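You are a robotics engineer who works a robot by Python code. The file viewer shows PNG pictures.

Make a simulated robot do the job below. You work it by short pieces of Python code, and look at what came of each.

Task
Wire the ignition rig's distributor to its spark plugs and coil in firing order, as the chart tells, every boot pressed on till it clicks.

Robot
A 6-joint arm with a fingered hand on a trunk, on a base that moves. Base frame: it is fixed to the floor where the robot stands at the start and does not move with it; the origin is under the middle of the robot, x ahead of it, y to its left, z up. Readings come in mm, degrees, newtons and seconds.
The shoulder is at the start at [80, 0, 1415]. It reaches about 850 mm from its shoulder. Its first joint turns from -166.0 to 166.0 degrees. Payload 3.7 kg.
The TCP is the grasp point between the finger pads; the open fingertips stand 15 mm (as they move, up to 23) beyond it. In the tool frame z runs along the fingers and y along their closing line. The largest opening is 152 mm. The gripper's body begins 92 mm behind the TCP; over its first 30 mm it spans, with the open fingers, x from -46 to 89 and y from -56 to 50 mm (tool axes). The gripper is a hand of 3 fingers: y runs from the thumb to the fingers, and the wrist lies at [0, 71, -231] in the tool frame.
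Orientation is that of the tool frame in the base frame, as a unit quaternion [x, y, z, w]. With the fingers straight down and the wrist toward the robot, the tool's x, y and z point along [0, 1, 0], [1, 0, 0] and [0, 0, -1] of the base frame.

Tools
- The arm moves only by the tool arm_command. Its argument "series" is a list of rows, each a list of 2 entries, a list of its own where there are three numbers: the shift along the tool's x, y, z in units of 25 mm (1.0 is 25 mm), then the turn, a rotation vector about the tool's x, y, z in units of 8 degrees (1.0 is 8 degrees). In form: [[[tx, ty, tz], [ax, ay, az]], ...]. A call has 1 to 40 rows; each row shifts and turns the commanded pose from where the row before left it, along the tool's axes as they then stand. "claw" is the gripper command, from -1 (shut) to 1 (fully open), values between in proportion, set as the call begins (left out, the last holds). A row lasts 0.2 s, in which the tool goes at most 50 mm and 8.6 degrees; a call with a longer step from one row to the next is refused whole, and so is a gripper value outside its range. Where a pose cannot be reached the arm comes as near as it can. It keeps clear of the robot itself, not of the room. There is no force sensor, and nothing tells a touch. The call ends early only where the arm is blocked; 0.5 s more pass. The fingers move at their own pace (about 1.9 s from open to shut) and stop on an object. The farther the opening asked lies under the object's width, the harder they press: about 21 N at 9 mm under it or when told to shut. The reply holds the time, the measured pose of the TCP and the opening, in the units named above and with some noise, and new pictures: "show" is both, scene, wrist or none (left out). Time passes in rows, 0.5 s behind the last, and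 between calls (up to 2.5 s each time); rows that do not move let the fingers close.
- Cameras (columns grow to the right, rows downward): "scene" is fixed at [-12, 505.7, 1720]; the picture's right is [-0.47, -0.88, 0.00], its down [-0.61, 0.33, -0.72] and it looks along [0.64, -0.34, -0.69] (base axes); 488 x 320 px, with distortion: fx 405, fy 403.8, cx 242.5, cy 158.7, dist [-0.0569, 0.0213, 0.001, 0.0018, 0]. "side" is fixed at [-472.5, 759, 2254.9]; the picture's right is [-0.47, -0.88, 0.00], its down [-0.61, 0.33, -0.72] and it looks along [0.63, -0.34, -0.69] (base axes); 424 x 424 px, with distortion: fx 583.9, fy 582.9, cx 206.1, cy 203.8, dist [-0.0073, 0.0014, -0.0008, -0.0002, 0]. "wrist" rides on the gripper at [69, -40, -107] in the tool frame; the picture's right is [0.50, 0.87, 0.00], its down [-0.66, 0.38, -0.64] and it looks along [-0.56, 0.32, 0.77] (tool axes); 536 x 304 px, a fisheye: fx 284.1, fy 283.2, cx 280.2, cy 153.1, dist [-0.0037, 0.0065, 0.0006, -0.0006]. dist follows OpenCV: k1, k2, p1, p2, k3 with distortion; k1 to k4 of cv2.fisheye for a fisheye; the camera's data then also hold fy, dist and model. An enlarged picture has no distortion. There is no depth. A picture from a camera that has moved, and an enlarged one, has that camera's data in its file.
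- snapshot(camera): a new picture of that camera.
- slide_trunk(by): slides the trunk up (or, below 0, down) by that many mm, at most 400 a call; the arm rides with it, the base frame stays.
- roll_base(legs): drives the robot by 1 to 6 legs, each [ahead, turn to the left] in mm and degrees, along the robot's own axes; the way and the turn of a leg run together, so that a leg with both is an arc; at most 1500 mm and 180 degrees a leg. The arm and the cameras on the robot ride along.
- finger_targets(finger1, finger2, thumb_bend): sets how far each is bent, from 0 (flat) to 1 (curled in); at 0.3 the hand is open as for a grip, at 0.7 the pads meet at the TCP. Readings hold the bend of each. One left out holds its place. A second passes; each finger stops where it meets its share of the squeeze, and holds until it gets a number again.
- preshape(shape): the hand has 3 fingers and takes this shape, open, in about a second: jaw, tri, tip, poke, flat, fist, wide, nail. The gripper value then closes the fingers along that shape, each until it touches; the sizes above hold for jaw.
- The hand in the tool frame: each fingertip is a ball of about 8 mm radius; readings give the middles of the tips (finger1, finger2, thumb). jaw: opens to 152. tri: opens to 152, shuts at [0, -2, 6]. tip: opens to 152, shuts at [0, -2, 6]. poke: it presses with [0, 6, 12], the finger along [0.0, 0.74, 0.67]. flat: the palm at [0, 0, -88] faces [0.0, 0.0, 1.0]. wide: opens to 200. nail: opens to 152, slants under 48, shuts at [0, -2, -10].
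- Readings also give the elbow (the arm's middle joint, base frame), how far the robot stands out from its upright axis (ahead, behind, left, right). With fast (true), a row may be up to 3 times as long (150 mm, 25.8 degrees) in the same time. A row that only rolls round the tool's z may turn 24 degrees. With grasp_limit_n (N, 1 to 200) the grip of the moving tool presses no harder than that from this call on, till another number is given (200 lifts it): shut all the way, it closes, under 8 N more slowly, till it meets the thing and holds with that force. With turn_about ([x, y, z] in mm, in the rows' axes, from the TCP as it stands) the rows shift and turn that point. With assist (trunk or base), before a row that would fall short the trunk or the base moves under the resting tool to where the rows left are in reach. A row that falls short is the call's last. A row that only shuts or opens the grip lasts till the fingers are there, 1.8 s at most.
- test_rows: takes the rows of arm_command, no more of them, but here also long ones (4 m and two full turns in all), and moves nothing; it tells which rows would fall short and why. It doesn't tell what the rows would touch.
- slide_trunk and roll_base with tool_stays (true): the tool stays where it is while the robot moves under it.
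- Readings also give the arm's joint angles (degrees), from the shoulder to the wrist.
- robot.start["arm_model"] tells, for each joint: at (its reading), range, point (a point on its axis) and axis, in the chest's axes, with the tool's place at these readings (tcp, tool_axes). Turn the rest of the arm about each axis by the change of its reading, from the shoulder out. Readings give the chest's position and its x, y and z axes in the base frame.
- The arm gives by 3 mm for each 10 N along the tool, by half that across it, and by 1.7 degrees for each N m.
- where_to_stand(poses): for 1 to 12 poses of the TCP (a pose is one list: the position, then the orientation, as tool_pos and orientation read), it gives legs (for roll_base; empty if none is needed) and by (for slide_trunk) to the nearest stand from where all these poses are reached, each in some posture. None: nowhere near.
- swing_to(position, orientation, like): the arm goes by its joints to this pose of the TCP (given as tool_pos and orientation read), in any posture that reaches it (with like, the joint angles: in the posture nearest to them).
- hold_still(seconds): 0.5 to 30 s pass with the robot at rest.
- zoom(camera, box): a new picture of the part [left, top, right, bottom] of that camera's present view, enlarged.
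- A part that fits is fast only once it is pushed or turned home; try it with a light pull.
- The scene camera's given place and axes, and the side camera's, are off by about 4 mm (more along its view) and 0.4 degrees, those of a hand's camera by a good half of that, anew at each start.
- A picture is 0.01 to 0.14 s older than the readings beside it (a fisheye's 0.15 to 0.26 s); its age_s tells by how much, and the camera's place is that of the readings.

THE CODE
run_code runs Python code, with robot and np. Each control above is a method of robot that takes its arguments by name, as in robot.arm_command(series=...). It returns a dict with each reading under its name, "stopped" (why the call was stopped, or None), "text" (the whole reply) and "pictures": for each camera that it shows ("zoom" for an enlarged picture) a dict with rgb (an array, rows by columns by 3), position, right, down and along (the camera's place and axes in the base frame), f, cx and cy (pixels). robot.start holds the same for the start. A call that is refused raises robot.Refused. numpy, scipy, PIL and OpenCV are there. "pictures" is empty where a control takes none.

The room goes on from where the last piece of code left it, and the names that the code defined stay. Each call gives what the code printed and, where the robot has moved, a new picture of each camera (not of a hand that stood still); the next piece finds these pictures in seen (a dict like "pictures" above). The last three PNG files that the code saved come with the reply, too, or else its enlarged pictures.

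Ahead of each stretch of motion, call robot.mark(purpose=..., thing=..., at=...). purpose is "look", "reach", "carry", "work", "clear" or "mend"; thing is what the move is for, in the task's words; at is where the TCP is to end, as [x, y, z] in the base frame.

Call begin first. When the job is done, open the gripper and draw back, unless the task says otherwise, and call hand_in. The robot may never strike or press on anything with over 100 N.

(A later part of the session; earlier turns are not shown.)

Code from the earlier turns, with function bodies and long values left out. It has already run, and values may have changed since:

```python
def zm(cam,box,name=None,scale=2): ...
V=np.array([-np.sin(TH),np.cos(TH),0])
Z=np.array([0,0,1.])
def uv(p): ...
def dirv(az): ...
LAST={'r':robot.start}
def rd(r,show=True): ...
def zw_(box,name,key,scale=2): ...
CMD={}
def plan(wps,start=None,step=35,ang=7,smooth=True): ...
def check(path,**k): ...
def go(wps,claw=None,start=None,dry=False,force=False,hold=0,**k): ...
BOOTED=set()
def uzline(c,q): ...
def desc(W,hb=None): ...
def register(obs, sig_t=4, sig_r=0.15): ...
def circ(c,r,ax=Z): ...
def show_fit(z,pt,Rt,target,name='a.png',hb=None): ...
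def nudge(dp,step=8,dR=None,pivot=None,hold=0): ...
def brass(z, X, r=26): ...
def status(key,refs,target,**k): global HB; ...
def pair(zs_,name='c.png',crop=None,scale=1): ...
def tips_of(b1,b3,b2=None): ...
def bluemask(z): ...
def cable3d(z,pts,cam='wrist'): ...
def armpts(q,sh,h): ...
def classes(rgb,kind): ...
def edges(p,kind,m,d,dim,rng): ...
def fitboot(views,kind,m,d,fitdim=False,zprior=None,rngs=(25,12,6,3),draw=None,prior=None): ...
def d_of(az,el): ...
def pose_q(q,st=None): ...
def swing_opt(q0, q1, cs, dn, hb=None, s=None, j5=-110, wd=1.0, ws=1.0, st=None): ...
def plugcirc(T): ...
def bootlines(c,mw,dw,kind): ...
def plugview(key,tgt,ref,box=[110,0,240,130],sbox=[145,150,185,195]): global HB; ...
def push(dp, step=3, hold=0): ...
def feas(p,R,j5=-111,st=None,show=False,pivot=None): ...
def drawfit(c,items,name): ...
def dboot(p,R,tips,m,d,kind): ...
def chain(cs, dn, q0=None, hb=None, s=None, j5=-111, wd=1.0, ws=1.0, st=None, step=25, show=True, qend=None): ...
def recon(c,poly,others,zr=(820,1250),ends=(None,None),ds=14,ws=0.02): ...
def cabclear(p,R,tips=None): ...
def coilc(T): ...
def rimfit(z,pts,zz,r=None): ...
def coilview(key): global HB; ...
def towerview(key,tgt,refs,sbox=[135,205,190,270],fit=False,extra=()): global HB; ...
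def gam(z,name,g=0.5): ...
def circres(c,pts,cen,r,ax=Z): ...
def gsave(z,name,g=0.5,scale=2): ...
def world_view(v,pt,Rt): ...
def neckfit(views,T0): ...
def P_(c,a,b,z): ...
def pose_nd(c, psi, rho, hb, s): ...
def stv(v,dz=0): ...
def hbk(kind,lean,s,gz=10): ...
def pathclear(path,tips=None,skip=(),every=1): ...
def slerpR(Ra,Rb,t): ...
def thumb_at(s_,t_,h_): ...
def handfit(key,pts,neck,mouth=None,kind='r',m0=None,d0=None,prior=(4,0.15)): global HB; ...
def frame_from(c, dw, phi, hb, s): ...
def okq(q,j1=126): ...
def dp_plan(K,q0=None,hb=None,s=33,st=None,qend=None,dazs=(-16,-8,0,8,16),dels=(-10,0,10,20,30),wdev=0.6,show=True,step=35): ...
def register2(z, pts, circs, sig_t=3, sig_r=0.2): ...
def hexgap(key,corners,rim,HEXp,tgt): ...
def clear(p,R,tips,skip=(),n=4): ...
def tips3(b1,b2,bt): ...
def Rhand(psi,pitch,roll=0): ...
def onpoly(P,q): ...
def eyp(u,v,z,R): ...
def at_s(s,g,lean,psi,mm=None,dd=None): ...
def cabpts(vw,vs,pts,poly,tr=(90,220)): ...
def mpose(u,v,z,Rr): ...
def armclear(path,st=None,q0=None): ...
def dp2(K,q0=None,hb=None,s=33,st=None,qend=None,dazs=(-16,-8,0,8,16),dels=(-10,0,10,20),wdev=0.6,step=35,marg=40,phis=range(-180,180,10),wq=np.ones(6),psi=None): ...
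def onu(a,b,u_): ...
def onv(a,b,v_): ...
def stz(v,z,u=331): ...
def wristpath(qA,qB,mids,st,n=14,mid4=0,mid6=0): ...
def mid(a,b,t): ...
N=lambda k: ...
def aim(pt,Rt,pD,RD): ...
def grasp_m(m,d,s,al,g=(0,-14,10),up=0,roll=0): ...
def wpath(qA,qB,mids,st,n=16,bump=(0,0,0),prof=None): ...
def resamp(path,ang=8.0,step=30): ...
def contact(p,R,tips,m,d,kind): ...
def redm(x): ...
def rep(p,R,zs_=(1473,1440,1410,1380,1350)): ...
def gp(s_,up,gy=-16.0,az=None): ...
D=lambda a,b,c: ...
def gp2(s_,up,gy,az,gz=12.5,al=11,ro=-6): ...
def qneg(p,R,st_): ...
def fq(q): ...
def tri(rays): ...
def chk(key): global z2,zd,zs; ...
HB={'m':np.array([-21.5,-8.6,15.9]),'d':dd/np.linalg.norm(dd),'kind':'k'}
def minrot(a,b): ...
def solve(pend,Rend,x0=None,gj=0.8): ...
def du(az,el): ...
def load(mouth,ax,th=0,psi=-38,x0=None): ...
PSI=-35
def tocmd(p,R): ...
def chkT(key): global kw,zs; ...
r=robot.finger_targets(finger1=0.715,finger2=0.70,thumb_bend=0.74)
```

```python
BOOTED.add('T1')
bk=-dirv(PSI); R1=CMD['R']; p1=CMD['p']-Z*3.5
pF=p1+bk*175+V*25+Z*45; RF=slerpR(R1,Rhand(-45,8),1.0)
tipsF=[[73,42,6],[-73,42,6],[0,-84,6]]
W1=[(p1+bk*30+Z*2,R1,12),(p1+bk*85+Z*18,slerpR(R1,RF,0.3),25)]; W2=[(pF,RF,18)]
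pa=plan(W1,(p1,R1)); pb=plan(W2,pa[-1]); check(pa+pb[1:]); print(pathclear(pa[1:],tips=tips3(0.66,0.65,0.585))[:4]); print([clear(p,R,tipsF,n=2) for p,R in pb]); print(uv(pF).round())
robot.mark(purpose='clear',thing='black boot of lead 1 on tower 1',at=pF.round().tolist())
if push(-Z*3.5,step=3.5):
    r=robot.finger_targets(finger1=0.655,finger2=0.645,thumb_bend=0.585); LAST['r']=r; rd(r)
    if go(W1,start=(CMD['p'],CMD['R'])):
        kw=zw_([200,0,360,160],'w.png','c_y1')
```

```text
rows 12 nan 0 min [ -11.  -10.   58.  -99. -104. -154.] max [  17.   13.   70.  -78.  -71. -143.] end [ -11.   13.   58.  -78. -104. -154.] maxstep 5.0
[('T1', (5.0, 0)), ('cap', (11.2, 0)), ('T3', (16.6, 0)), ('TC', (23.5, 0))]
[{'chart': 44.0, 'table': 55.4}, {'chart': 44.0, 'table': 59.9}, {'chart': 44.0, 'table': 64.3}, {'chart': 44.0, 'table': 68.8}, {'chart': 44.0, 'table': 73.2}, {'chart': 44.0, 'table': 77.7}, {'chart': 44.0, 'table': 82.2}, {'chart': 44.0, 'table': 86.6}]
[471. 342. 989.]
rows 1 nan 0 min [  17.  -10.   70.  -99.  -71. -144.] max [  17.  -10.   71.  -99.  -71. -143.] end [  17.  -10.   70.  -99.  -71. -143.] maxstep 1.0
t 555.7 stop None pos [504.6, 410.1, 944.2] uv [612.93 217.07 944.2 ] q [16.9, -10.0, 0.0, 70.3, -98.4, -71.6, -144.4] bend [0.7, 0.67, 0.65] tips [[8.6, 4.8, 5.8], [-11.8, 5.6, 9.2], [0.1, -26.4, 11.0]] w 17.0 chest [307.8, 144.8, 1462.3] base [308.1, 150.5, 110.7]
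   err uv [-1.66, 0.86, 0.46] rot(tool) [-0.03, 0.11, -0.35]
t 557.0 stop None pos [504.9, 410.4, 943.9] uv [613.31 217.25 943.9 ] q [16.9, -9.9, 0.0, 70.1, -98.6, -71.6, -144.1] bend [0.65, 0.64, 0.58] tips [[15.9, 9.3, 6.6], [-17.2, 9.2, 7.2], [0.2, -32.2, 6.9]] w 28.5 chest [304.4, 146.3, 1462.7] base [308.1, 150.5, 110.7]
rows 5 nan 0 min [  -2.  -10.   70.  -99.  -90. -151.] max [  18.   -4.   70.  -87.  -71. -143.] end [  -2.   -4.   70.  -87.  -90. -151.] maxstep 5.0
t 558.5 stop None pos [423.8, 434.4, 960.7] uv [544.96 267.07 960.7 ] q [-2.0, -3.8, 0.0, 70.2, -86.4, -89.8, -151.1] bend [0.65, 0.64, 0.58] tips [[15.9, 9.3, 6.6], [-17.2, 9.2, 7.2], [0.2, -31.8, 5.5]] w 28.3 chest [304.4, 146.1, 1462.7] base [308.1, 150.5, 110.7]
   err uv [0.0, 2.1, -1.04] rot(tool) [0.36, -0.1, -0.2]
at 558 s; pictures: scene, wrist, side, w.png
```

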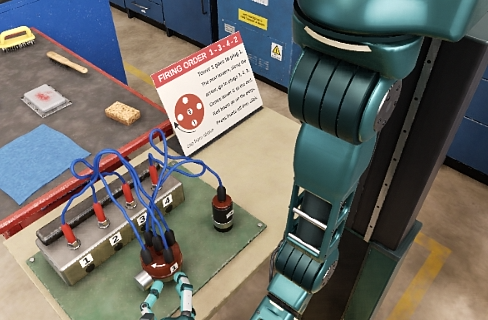

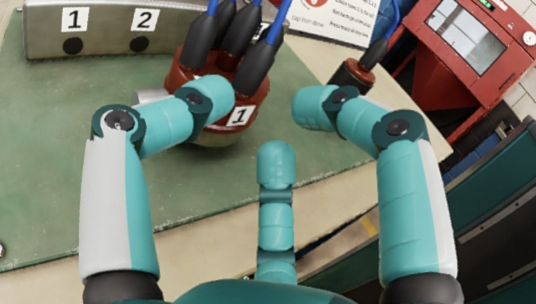

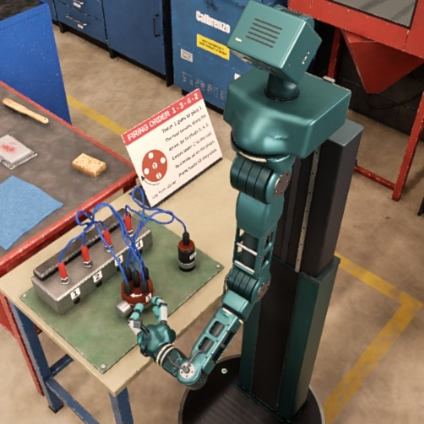

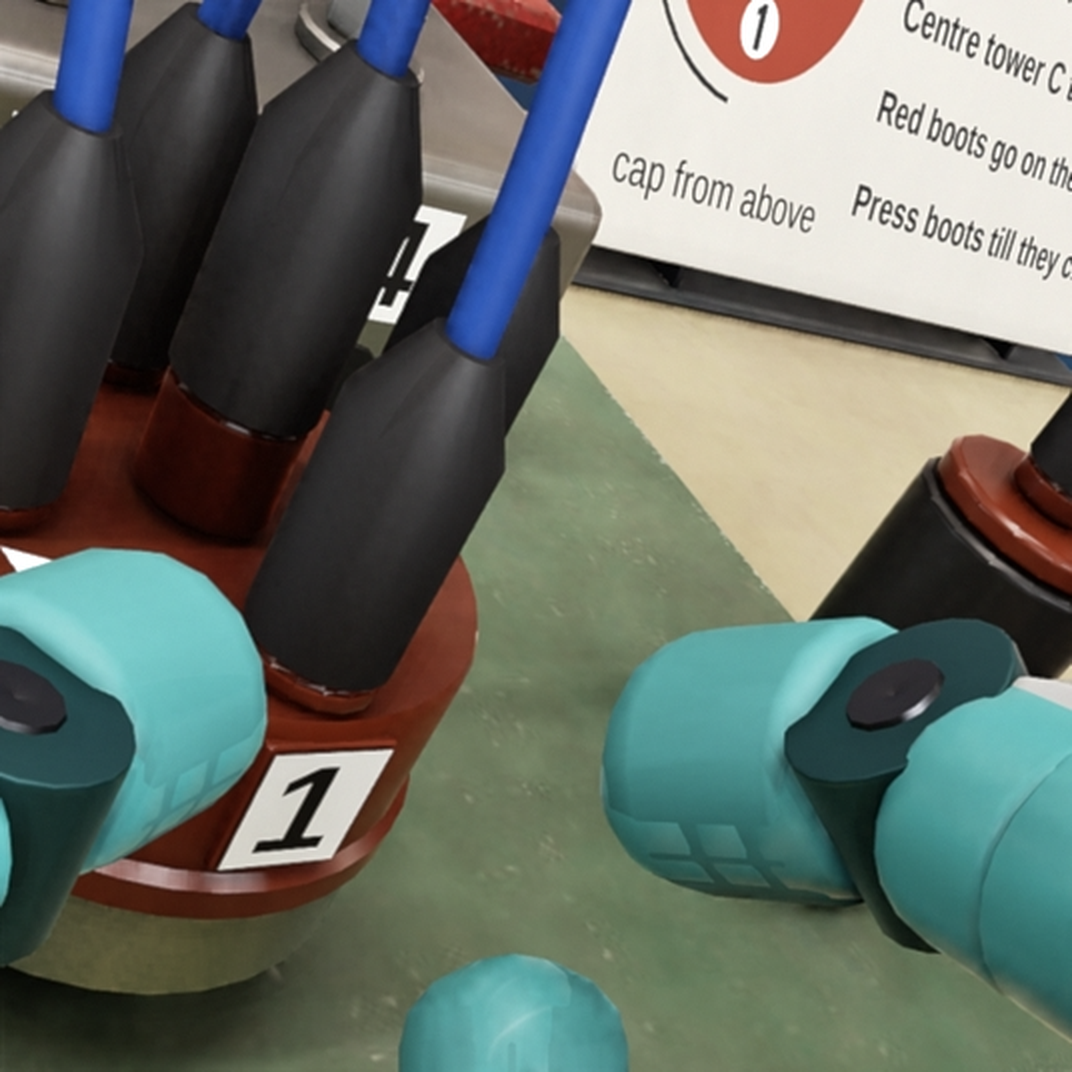

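```python
print(W2, CMD['p'])
robot.mark(purpose="clear", thing="distributor cap", at=[float(x) for x in W2[0][0]])
r = go(W2, claw=1, start=(CMD['p'],CMD['R']))
print(LAST['text'] if isinstance(LAST,dict) and 'text' in LAST else LAST)
```

```text
[(array([329.35, 479.87, 988.74]), array([[ 0.13, -0.43,  0.89],
       [-0.06, -0.9 , -0.42],
       [ 0.99,  0.  , -0.14]]), 18)] [424.5  432.42 961.74]
rows 7 nan 0 min [ -11.   -4.   59.  -87. -104. -154.] max [  -2.   13.   70.  -78.  -90. -151.] end [ -11.   13.   59.  -78. -104. -154.] maxstep 3.0
t 560.4 stop None pos [326.7, 481.7, 989.0] uv [469.36 344.2  989.  ] q [-11.4, 13.3, 0.0, 58.3, -78.2, -104.5, -154.3] bend [0.3, 0.3, 0.3] tips [[72.5, 42.5, 5.7], [-73.1, 42.1, 7.2], [0.1, -83.7, 6.7]] w 151.4 chest [303.9, 146.6, 1462.7] base [308.1, 150.5, 110.7]
   err uv [-1.88, 2.61, 0.26] rot(tool) [-0.01, 0.24, -0.25]
{'r': {'stopped': None, 'text': "time_s: 560.4\ntool_pos: [326.7, 481.7, 989.0]\norientation: [0.735, -0.164, 0.641, 0.146]\ngripper_width: 151.4\nshape: jaw\nbend: [0.3, 0.3, 0.3]\nfingertips: [[72.5, 42.5, 5.7], [-73.1, 42.1, 7.2], [0.1, -83.7, 6.7]]\njoint angles: [-11.4, 13.3, 0.0, 58.3, -78.2, -104.5, -154.3]\nelbow: [217.2, 316.8, 1140.3]\njoints allow a turn about the tool's z of: [30.0, -10.0]\ntrunk travel left (down, up): [-825.0, 15.0]\nrobot x, y, heading: [308.1, 150.5, 110.7]\nstands out: [473.0, 268.0, 304.0, 304.0]\nchest position: [303.9, 146.6, 1462.7]\nchest axes: [[-0.3585, 0.9335, -0.0004], [-0.9335, -0.3585, -0.0003], [-0.0004, 0.0003, 1.0]]", 'time_s': 560.4, 'tool_pos': [326.7, 481.7, 989.0], 'orientation': [0.735, -0.164, 0.641, 0.146], 'gripper_width': 151.4, 'shape': 'jaw', 'bend': [0.3, 0.3, 0.3], 'fingertips': [[72.5, 42.5, 5.7], [-73.1, 42.1, 7.2], [0.1, -83.7, 6.7]], 'joint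 angles': [-11.4, 13.3, 0.0, 58.3, -78.2, -104.5, -154.3], 'elbow': [217.2, 316.8, 1140.3], "joints allow a turn about the tool's z of": [30.0, -10.0], 'trunk travel left (down, up)': [-825.0, 15.0], 'robot x, y, heading': [308.1, 150.5, 110.7], 'stands out': [473.0, 268.0, 304.0, 304.0], 'chest position': [303.9, 146.6, 1462.7], 'chest axes': [[-0.3585, 0.9335, -0.0004], [-0.9335, -0.3585, -0.0003], [-0.0004, 0.0003, 1.0]], 'pictures': {}}}
at 560 s; pictures: scene, wrist, side
```

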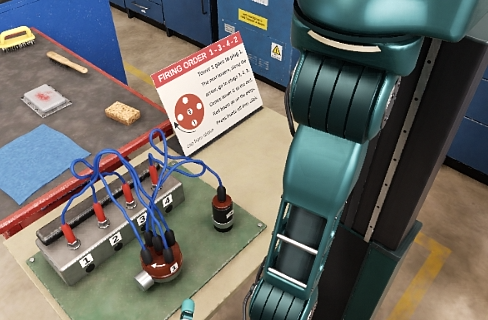

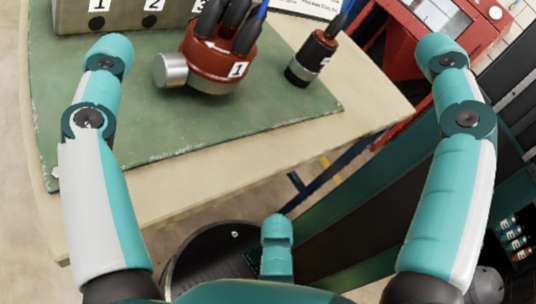

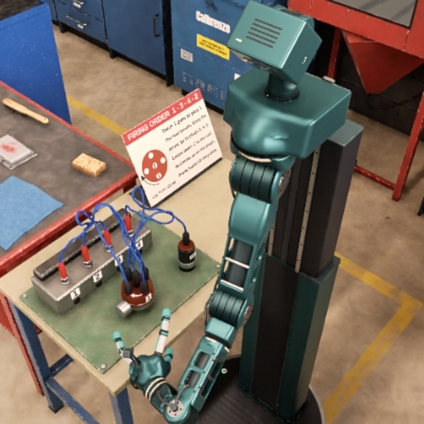

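```python
zm('scene',[20,110,260,310],'s2.png')
zm('scene',[110,205,210,300],'s3.png')
zm('side',[30,180,210,330],'s1.png')
```

```text
at 560 s; pictures: s2.png, s3.png, s1.png
```

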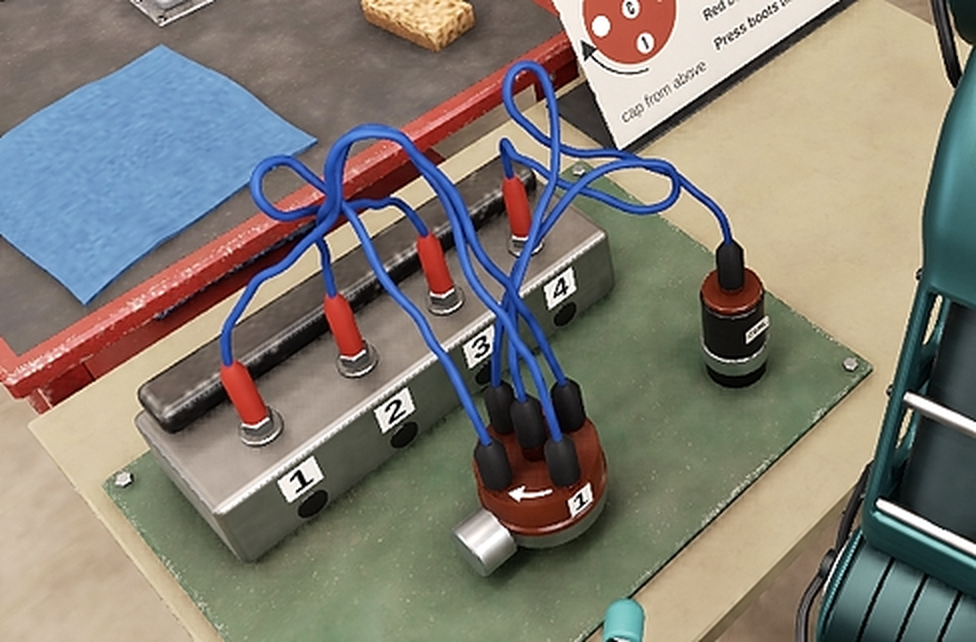

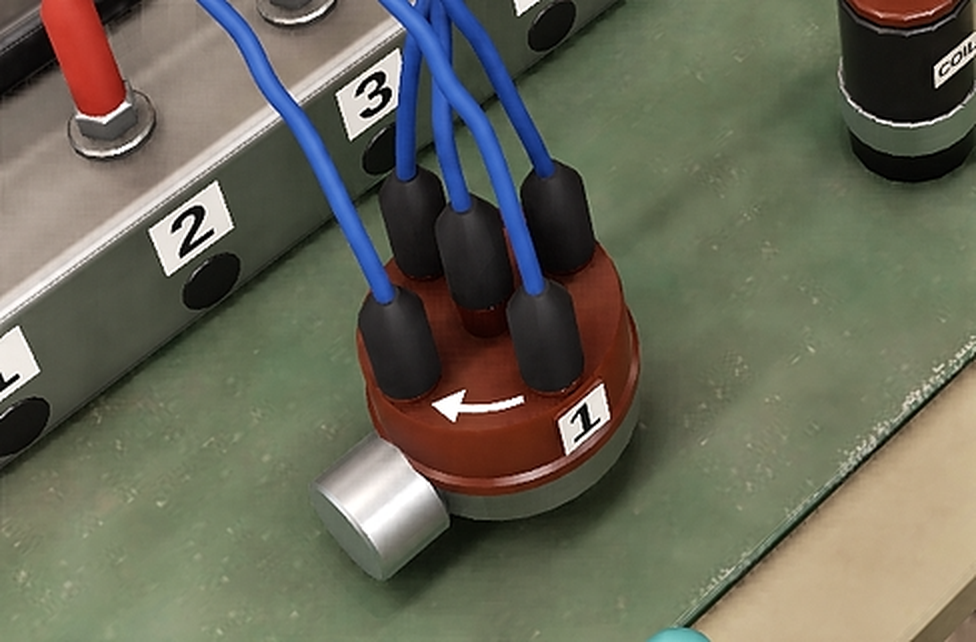

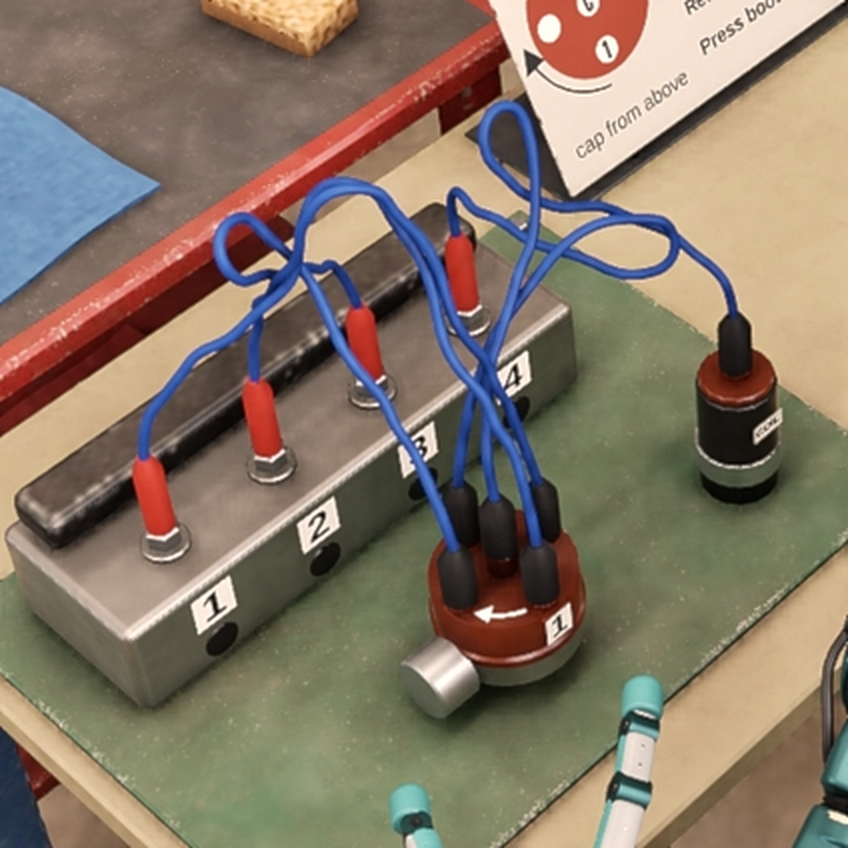

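```python
zm('scene',[55,155,175,260],'s4.png')
zm('scene',[190,170,250,235],'s5.png')
zm('scene',[145,35,270,160],'s6.png')
```

```text
at 560 s; pictures: s4.png, s5.png, s6.png
```

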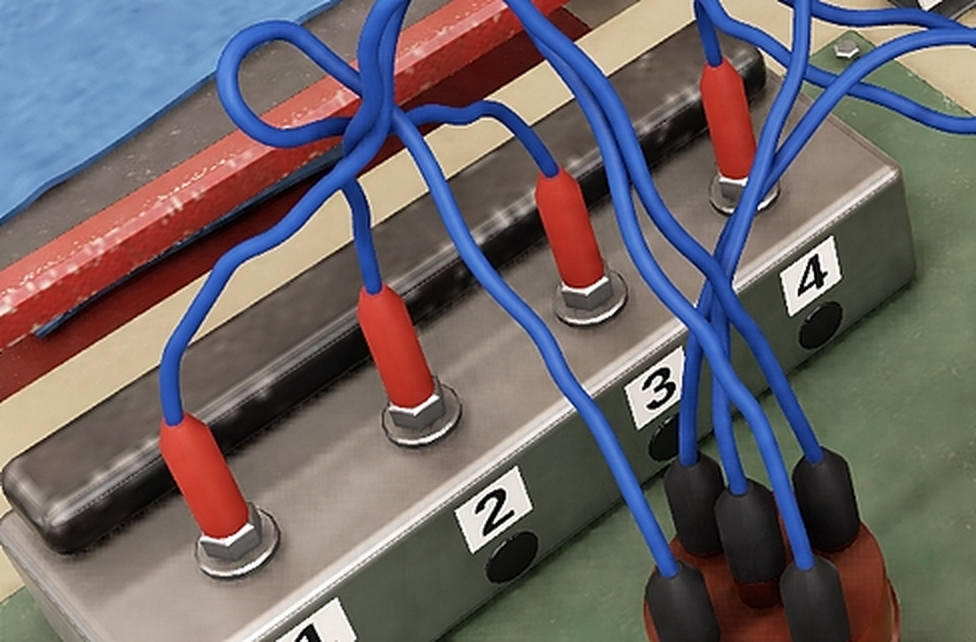

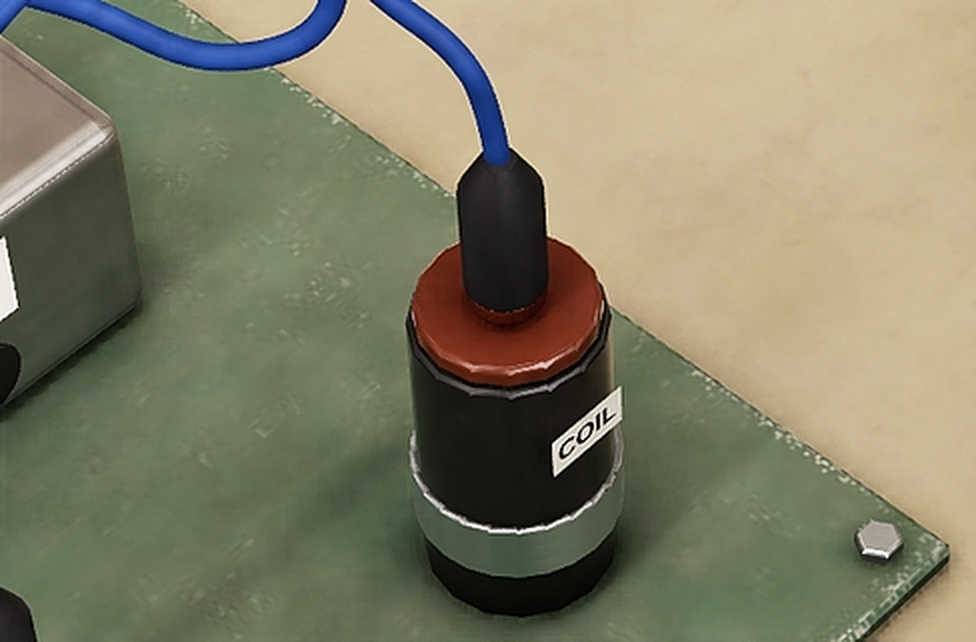

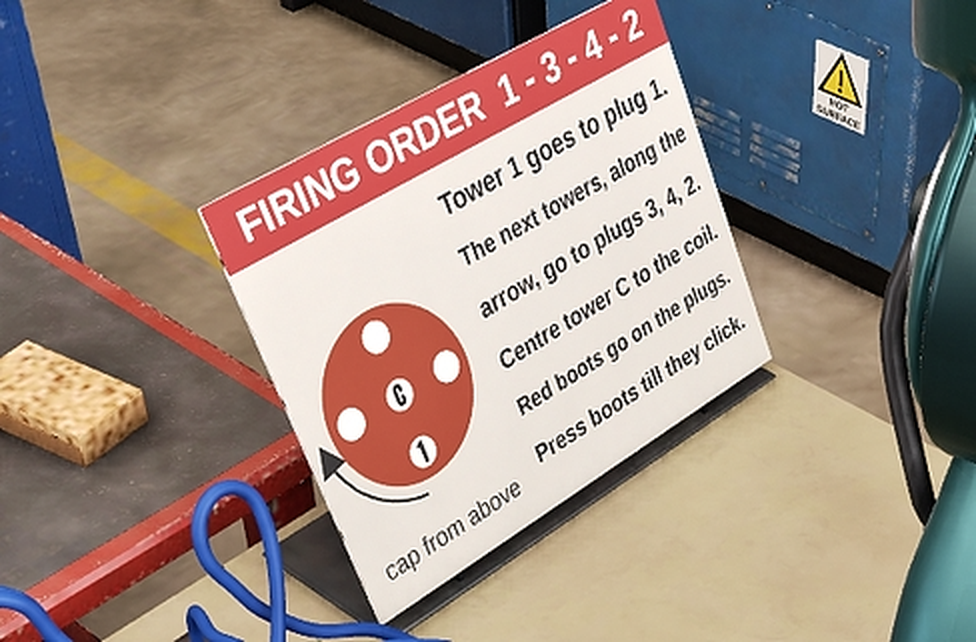

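Request:
hand_in()

```text
Handed in.
```

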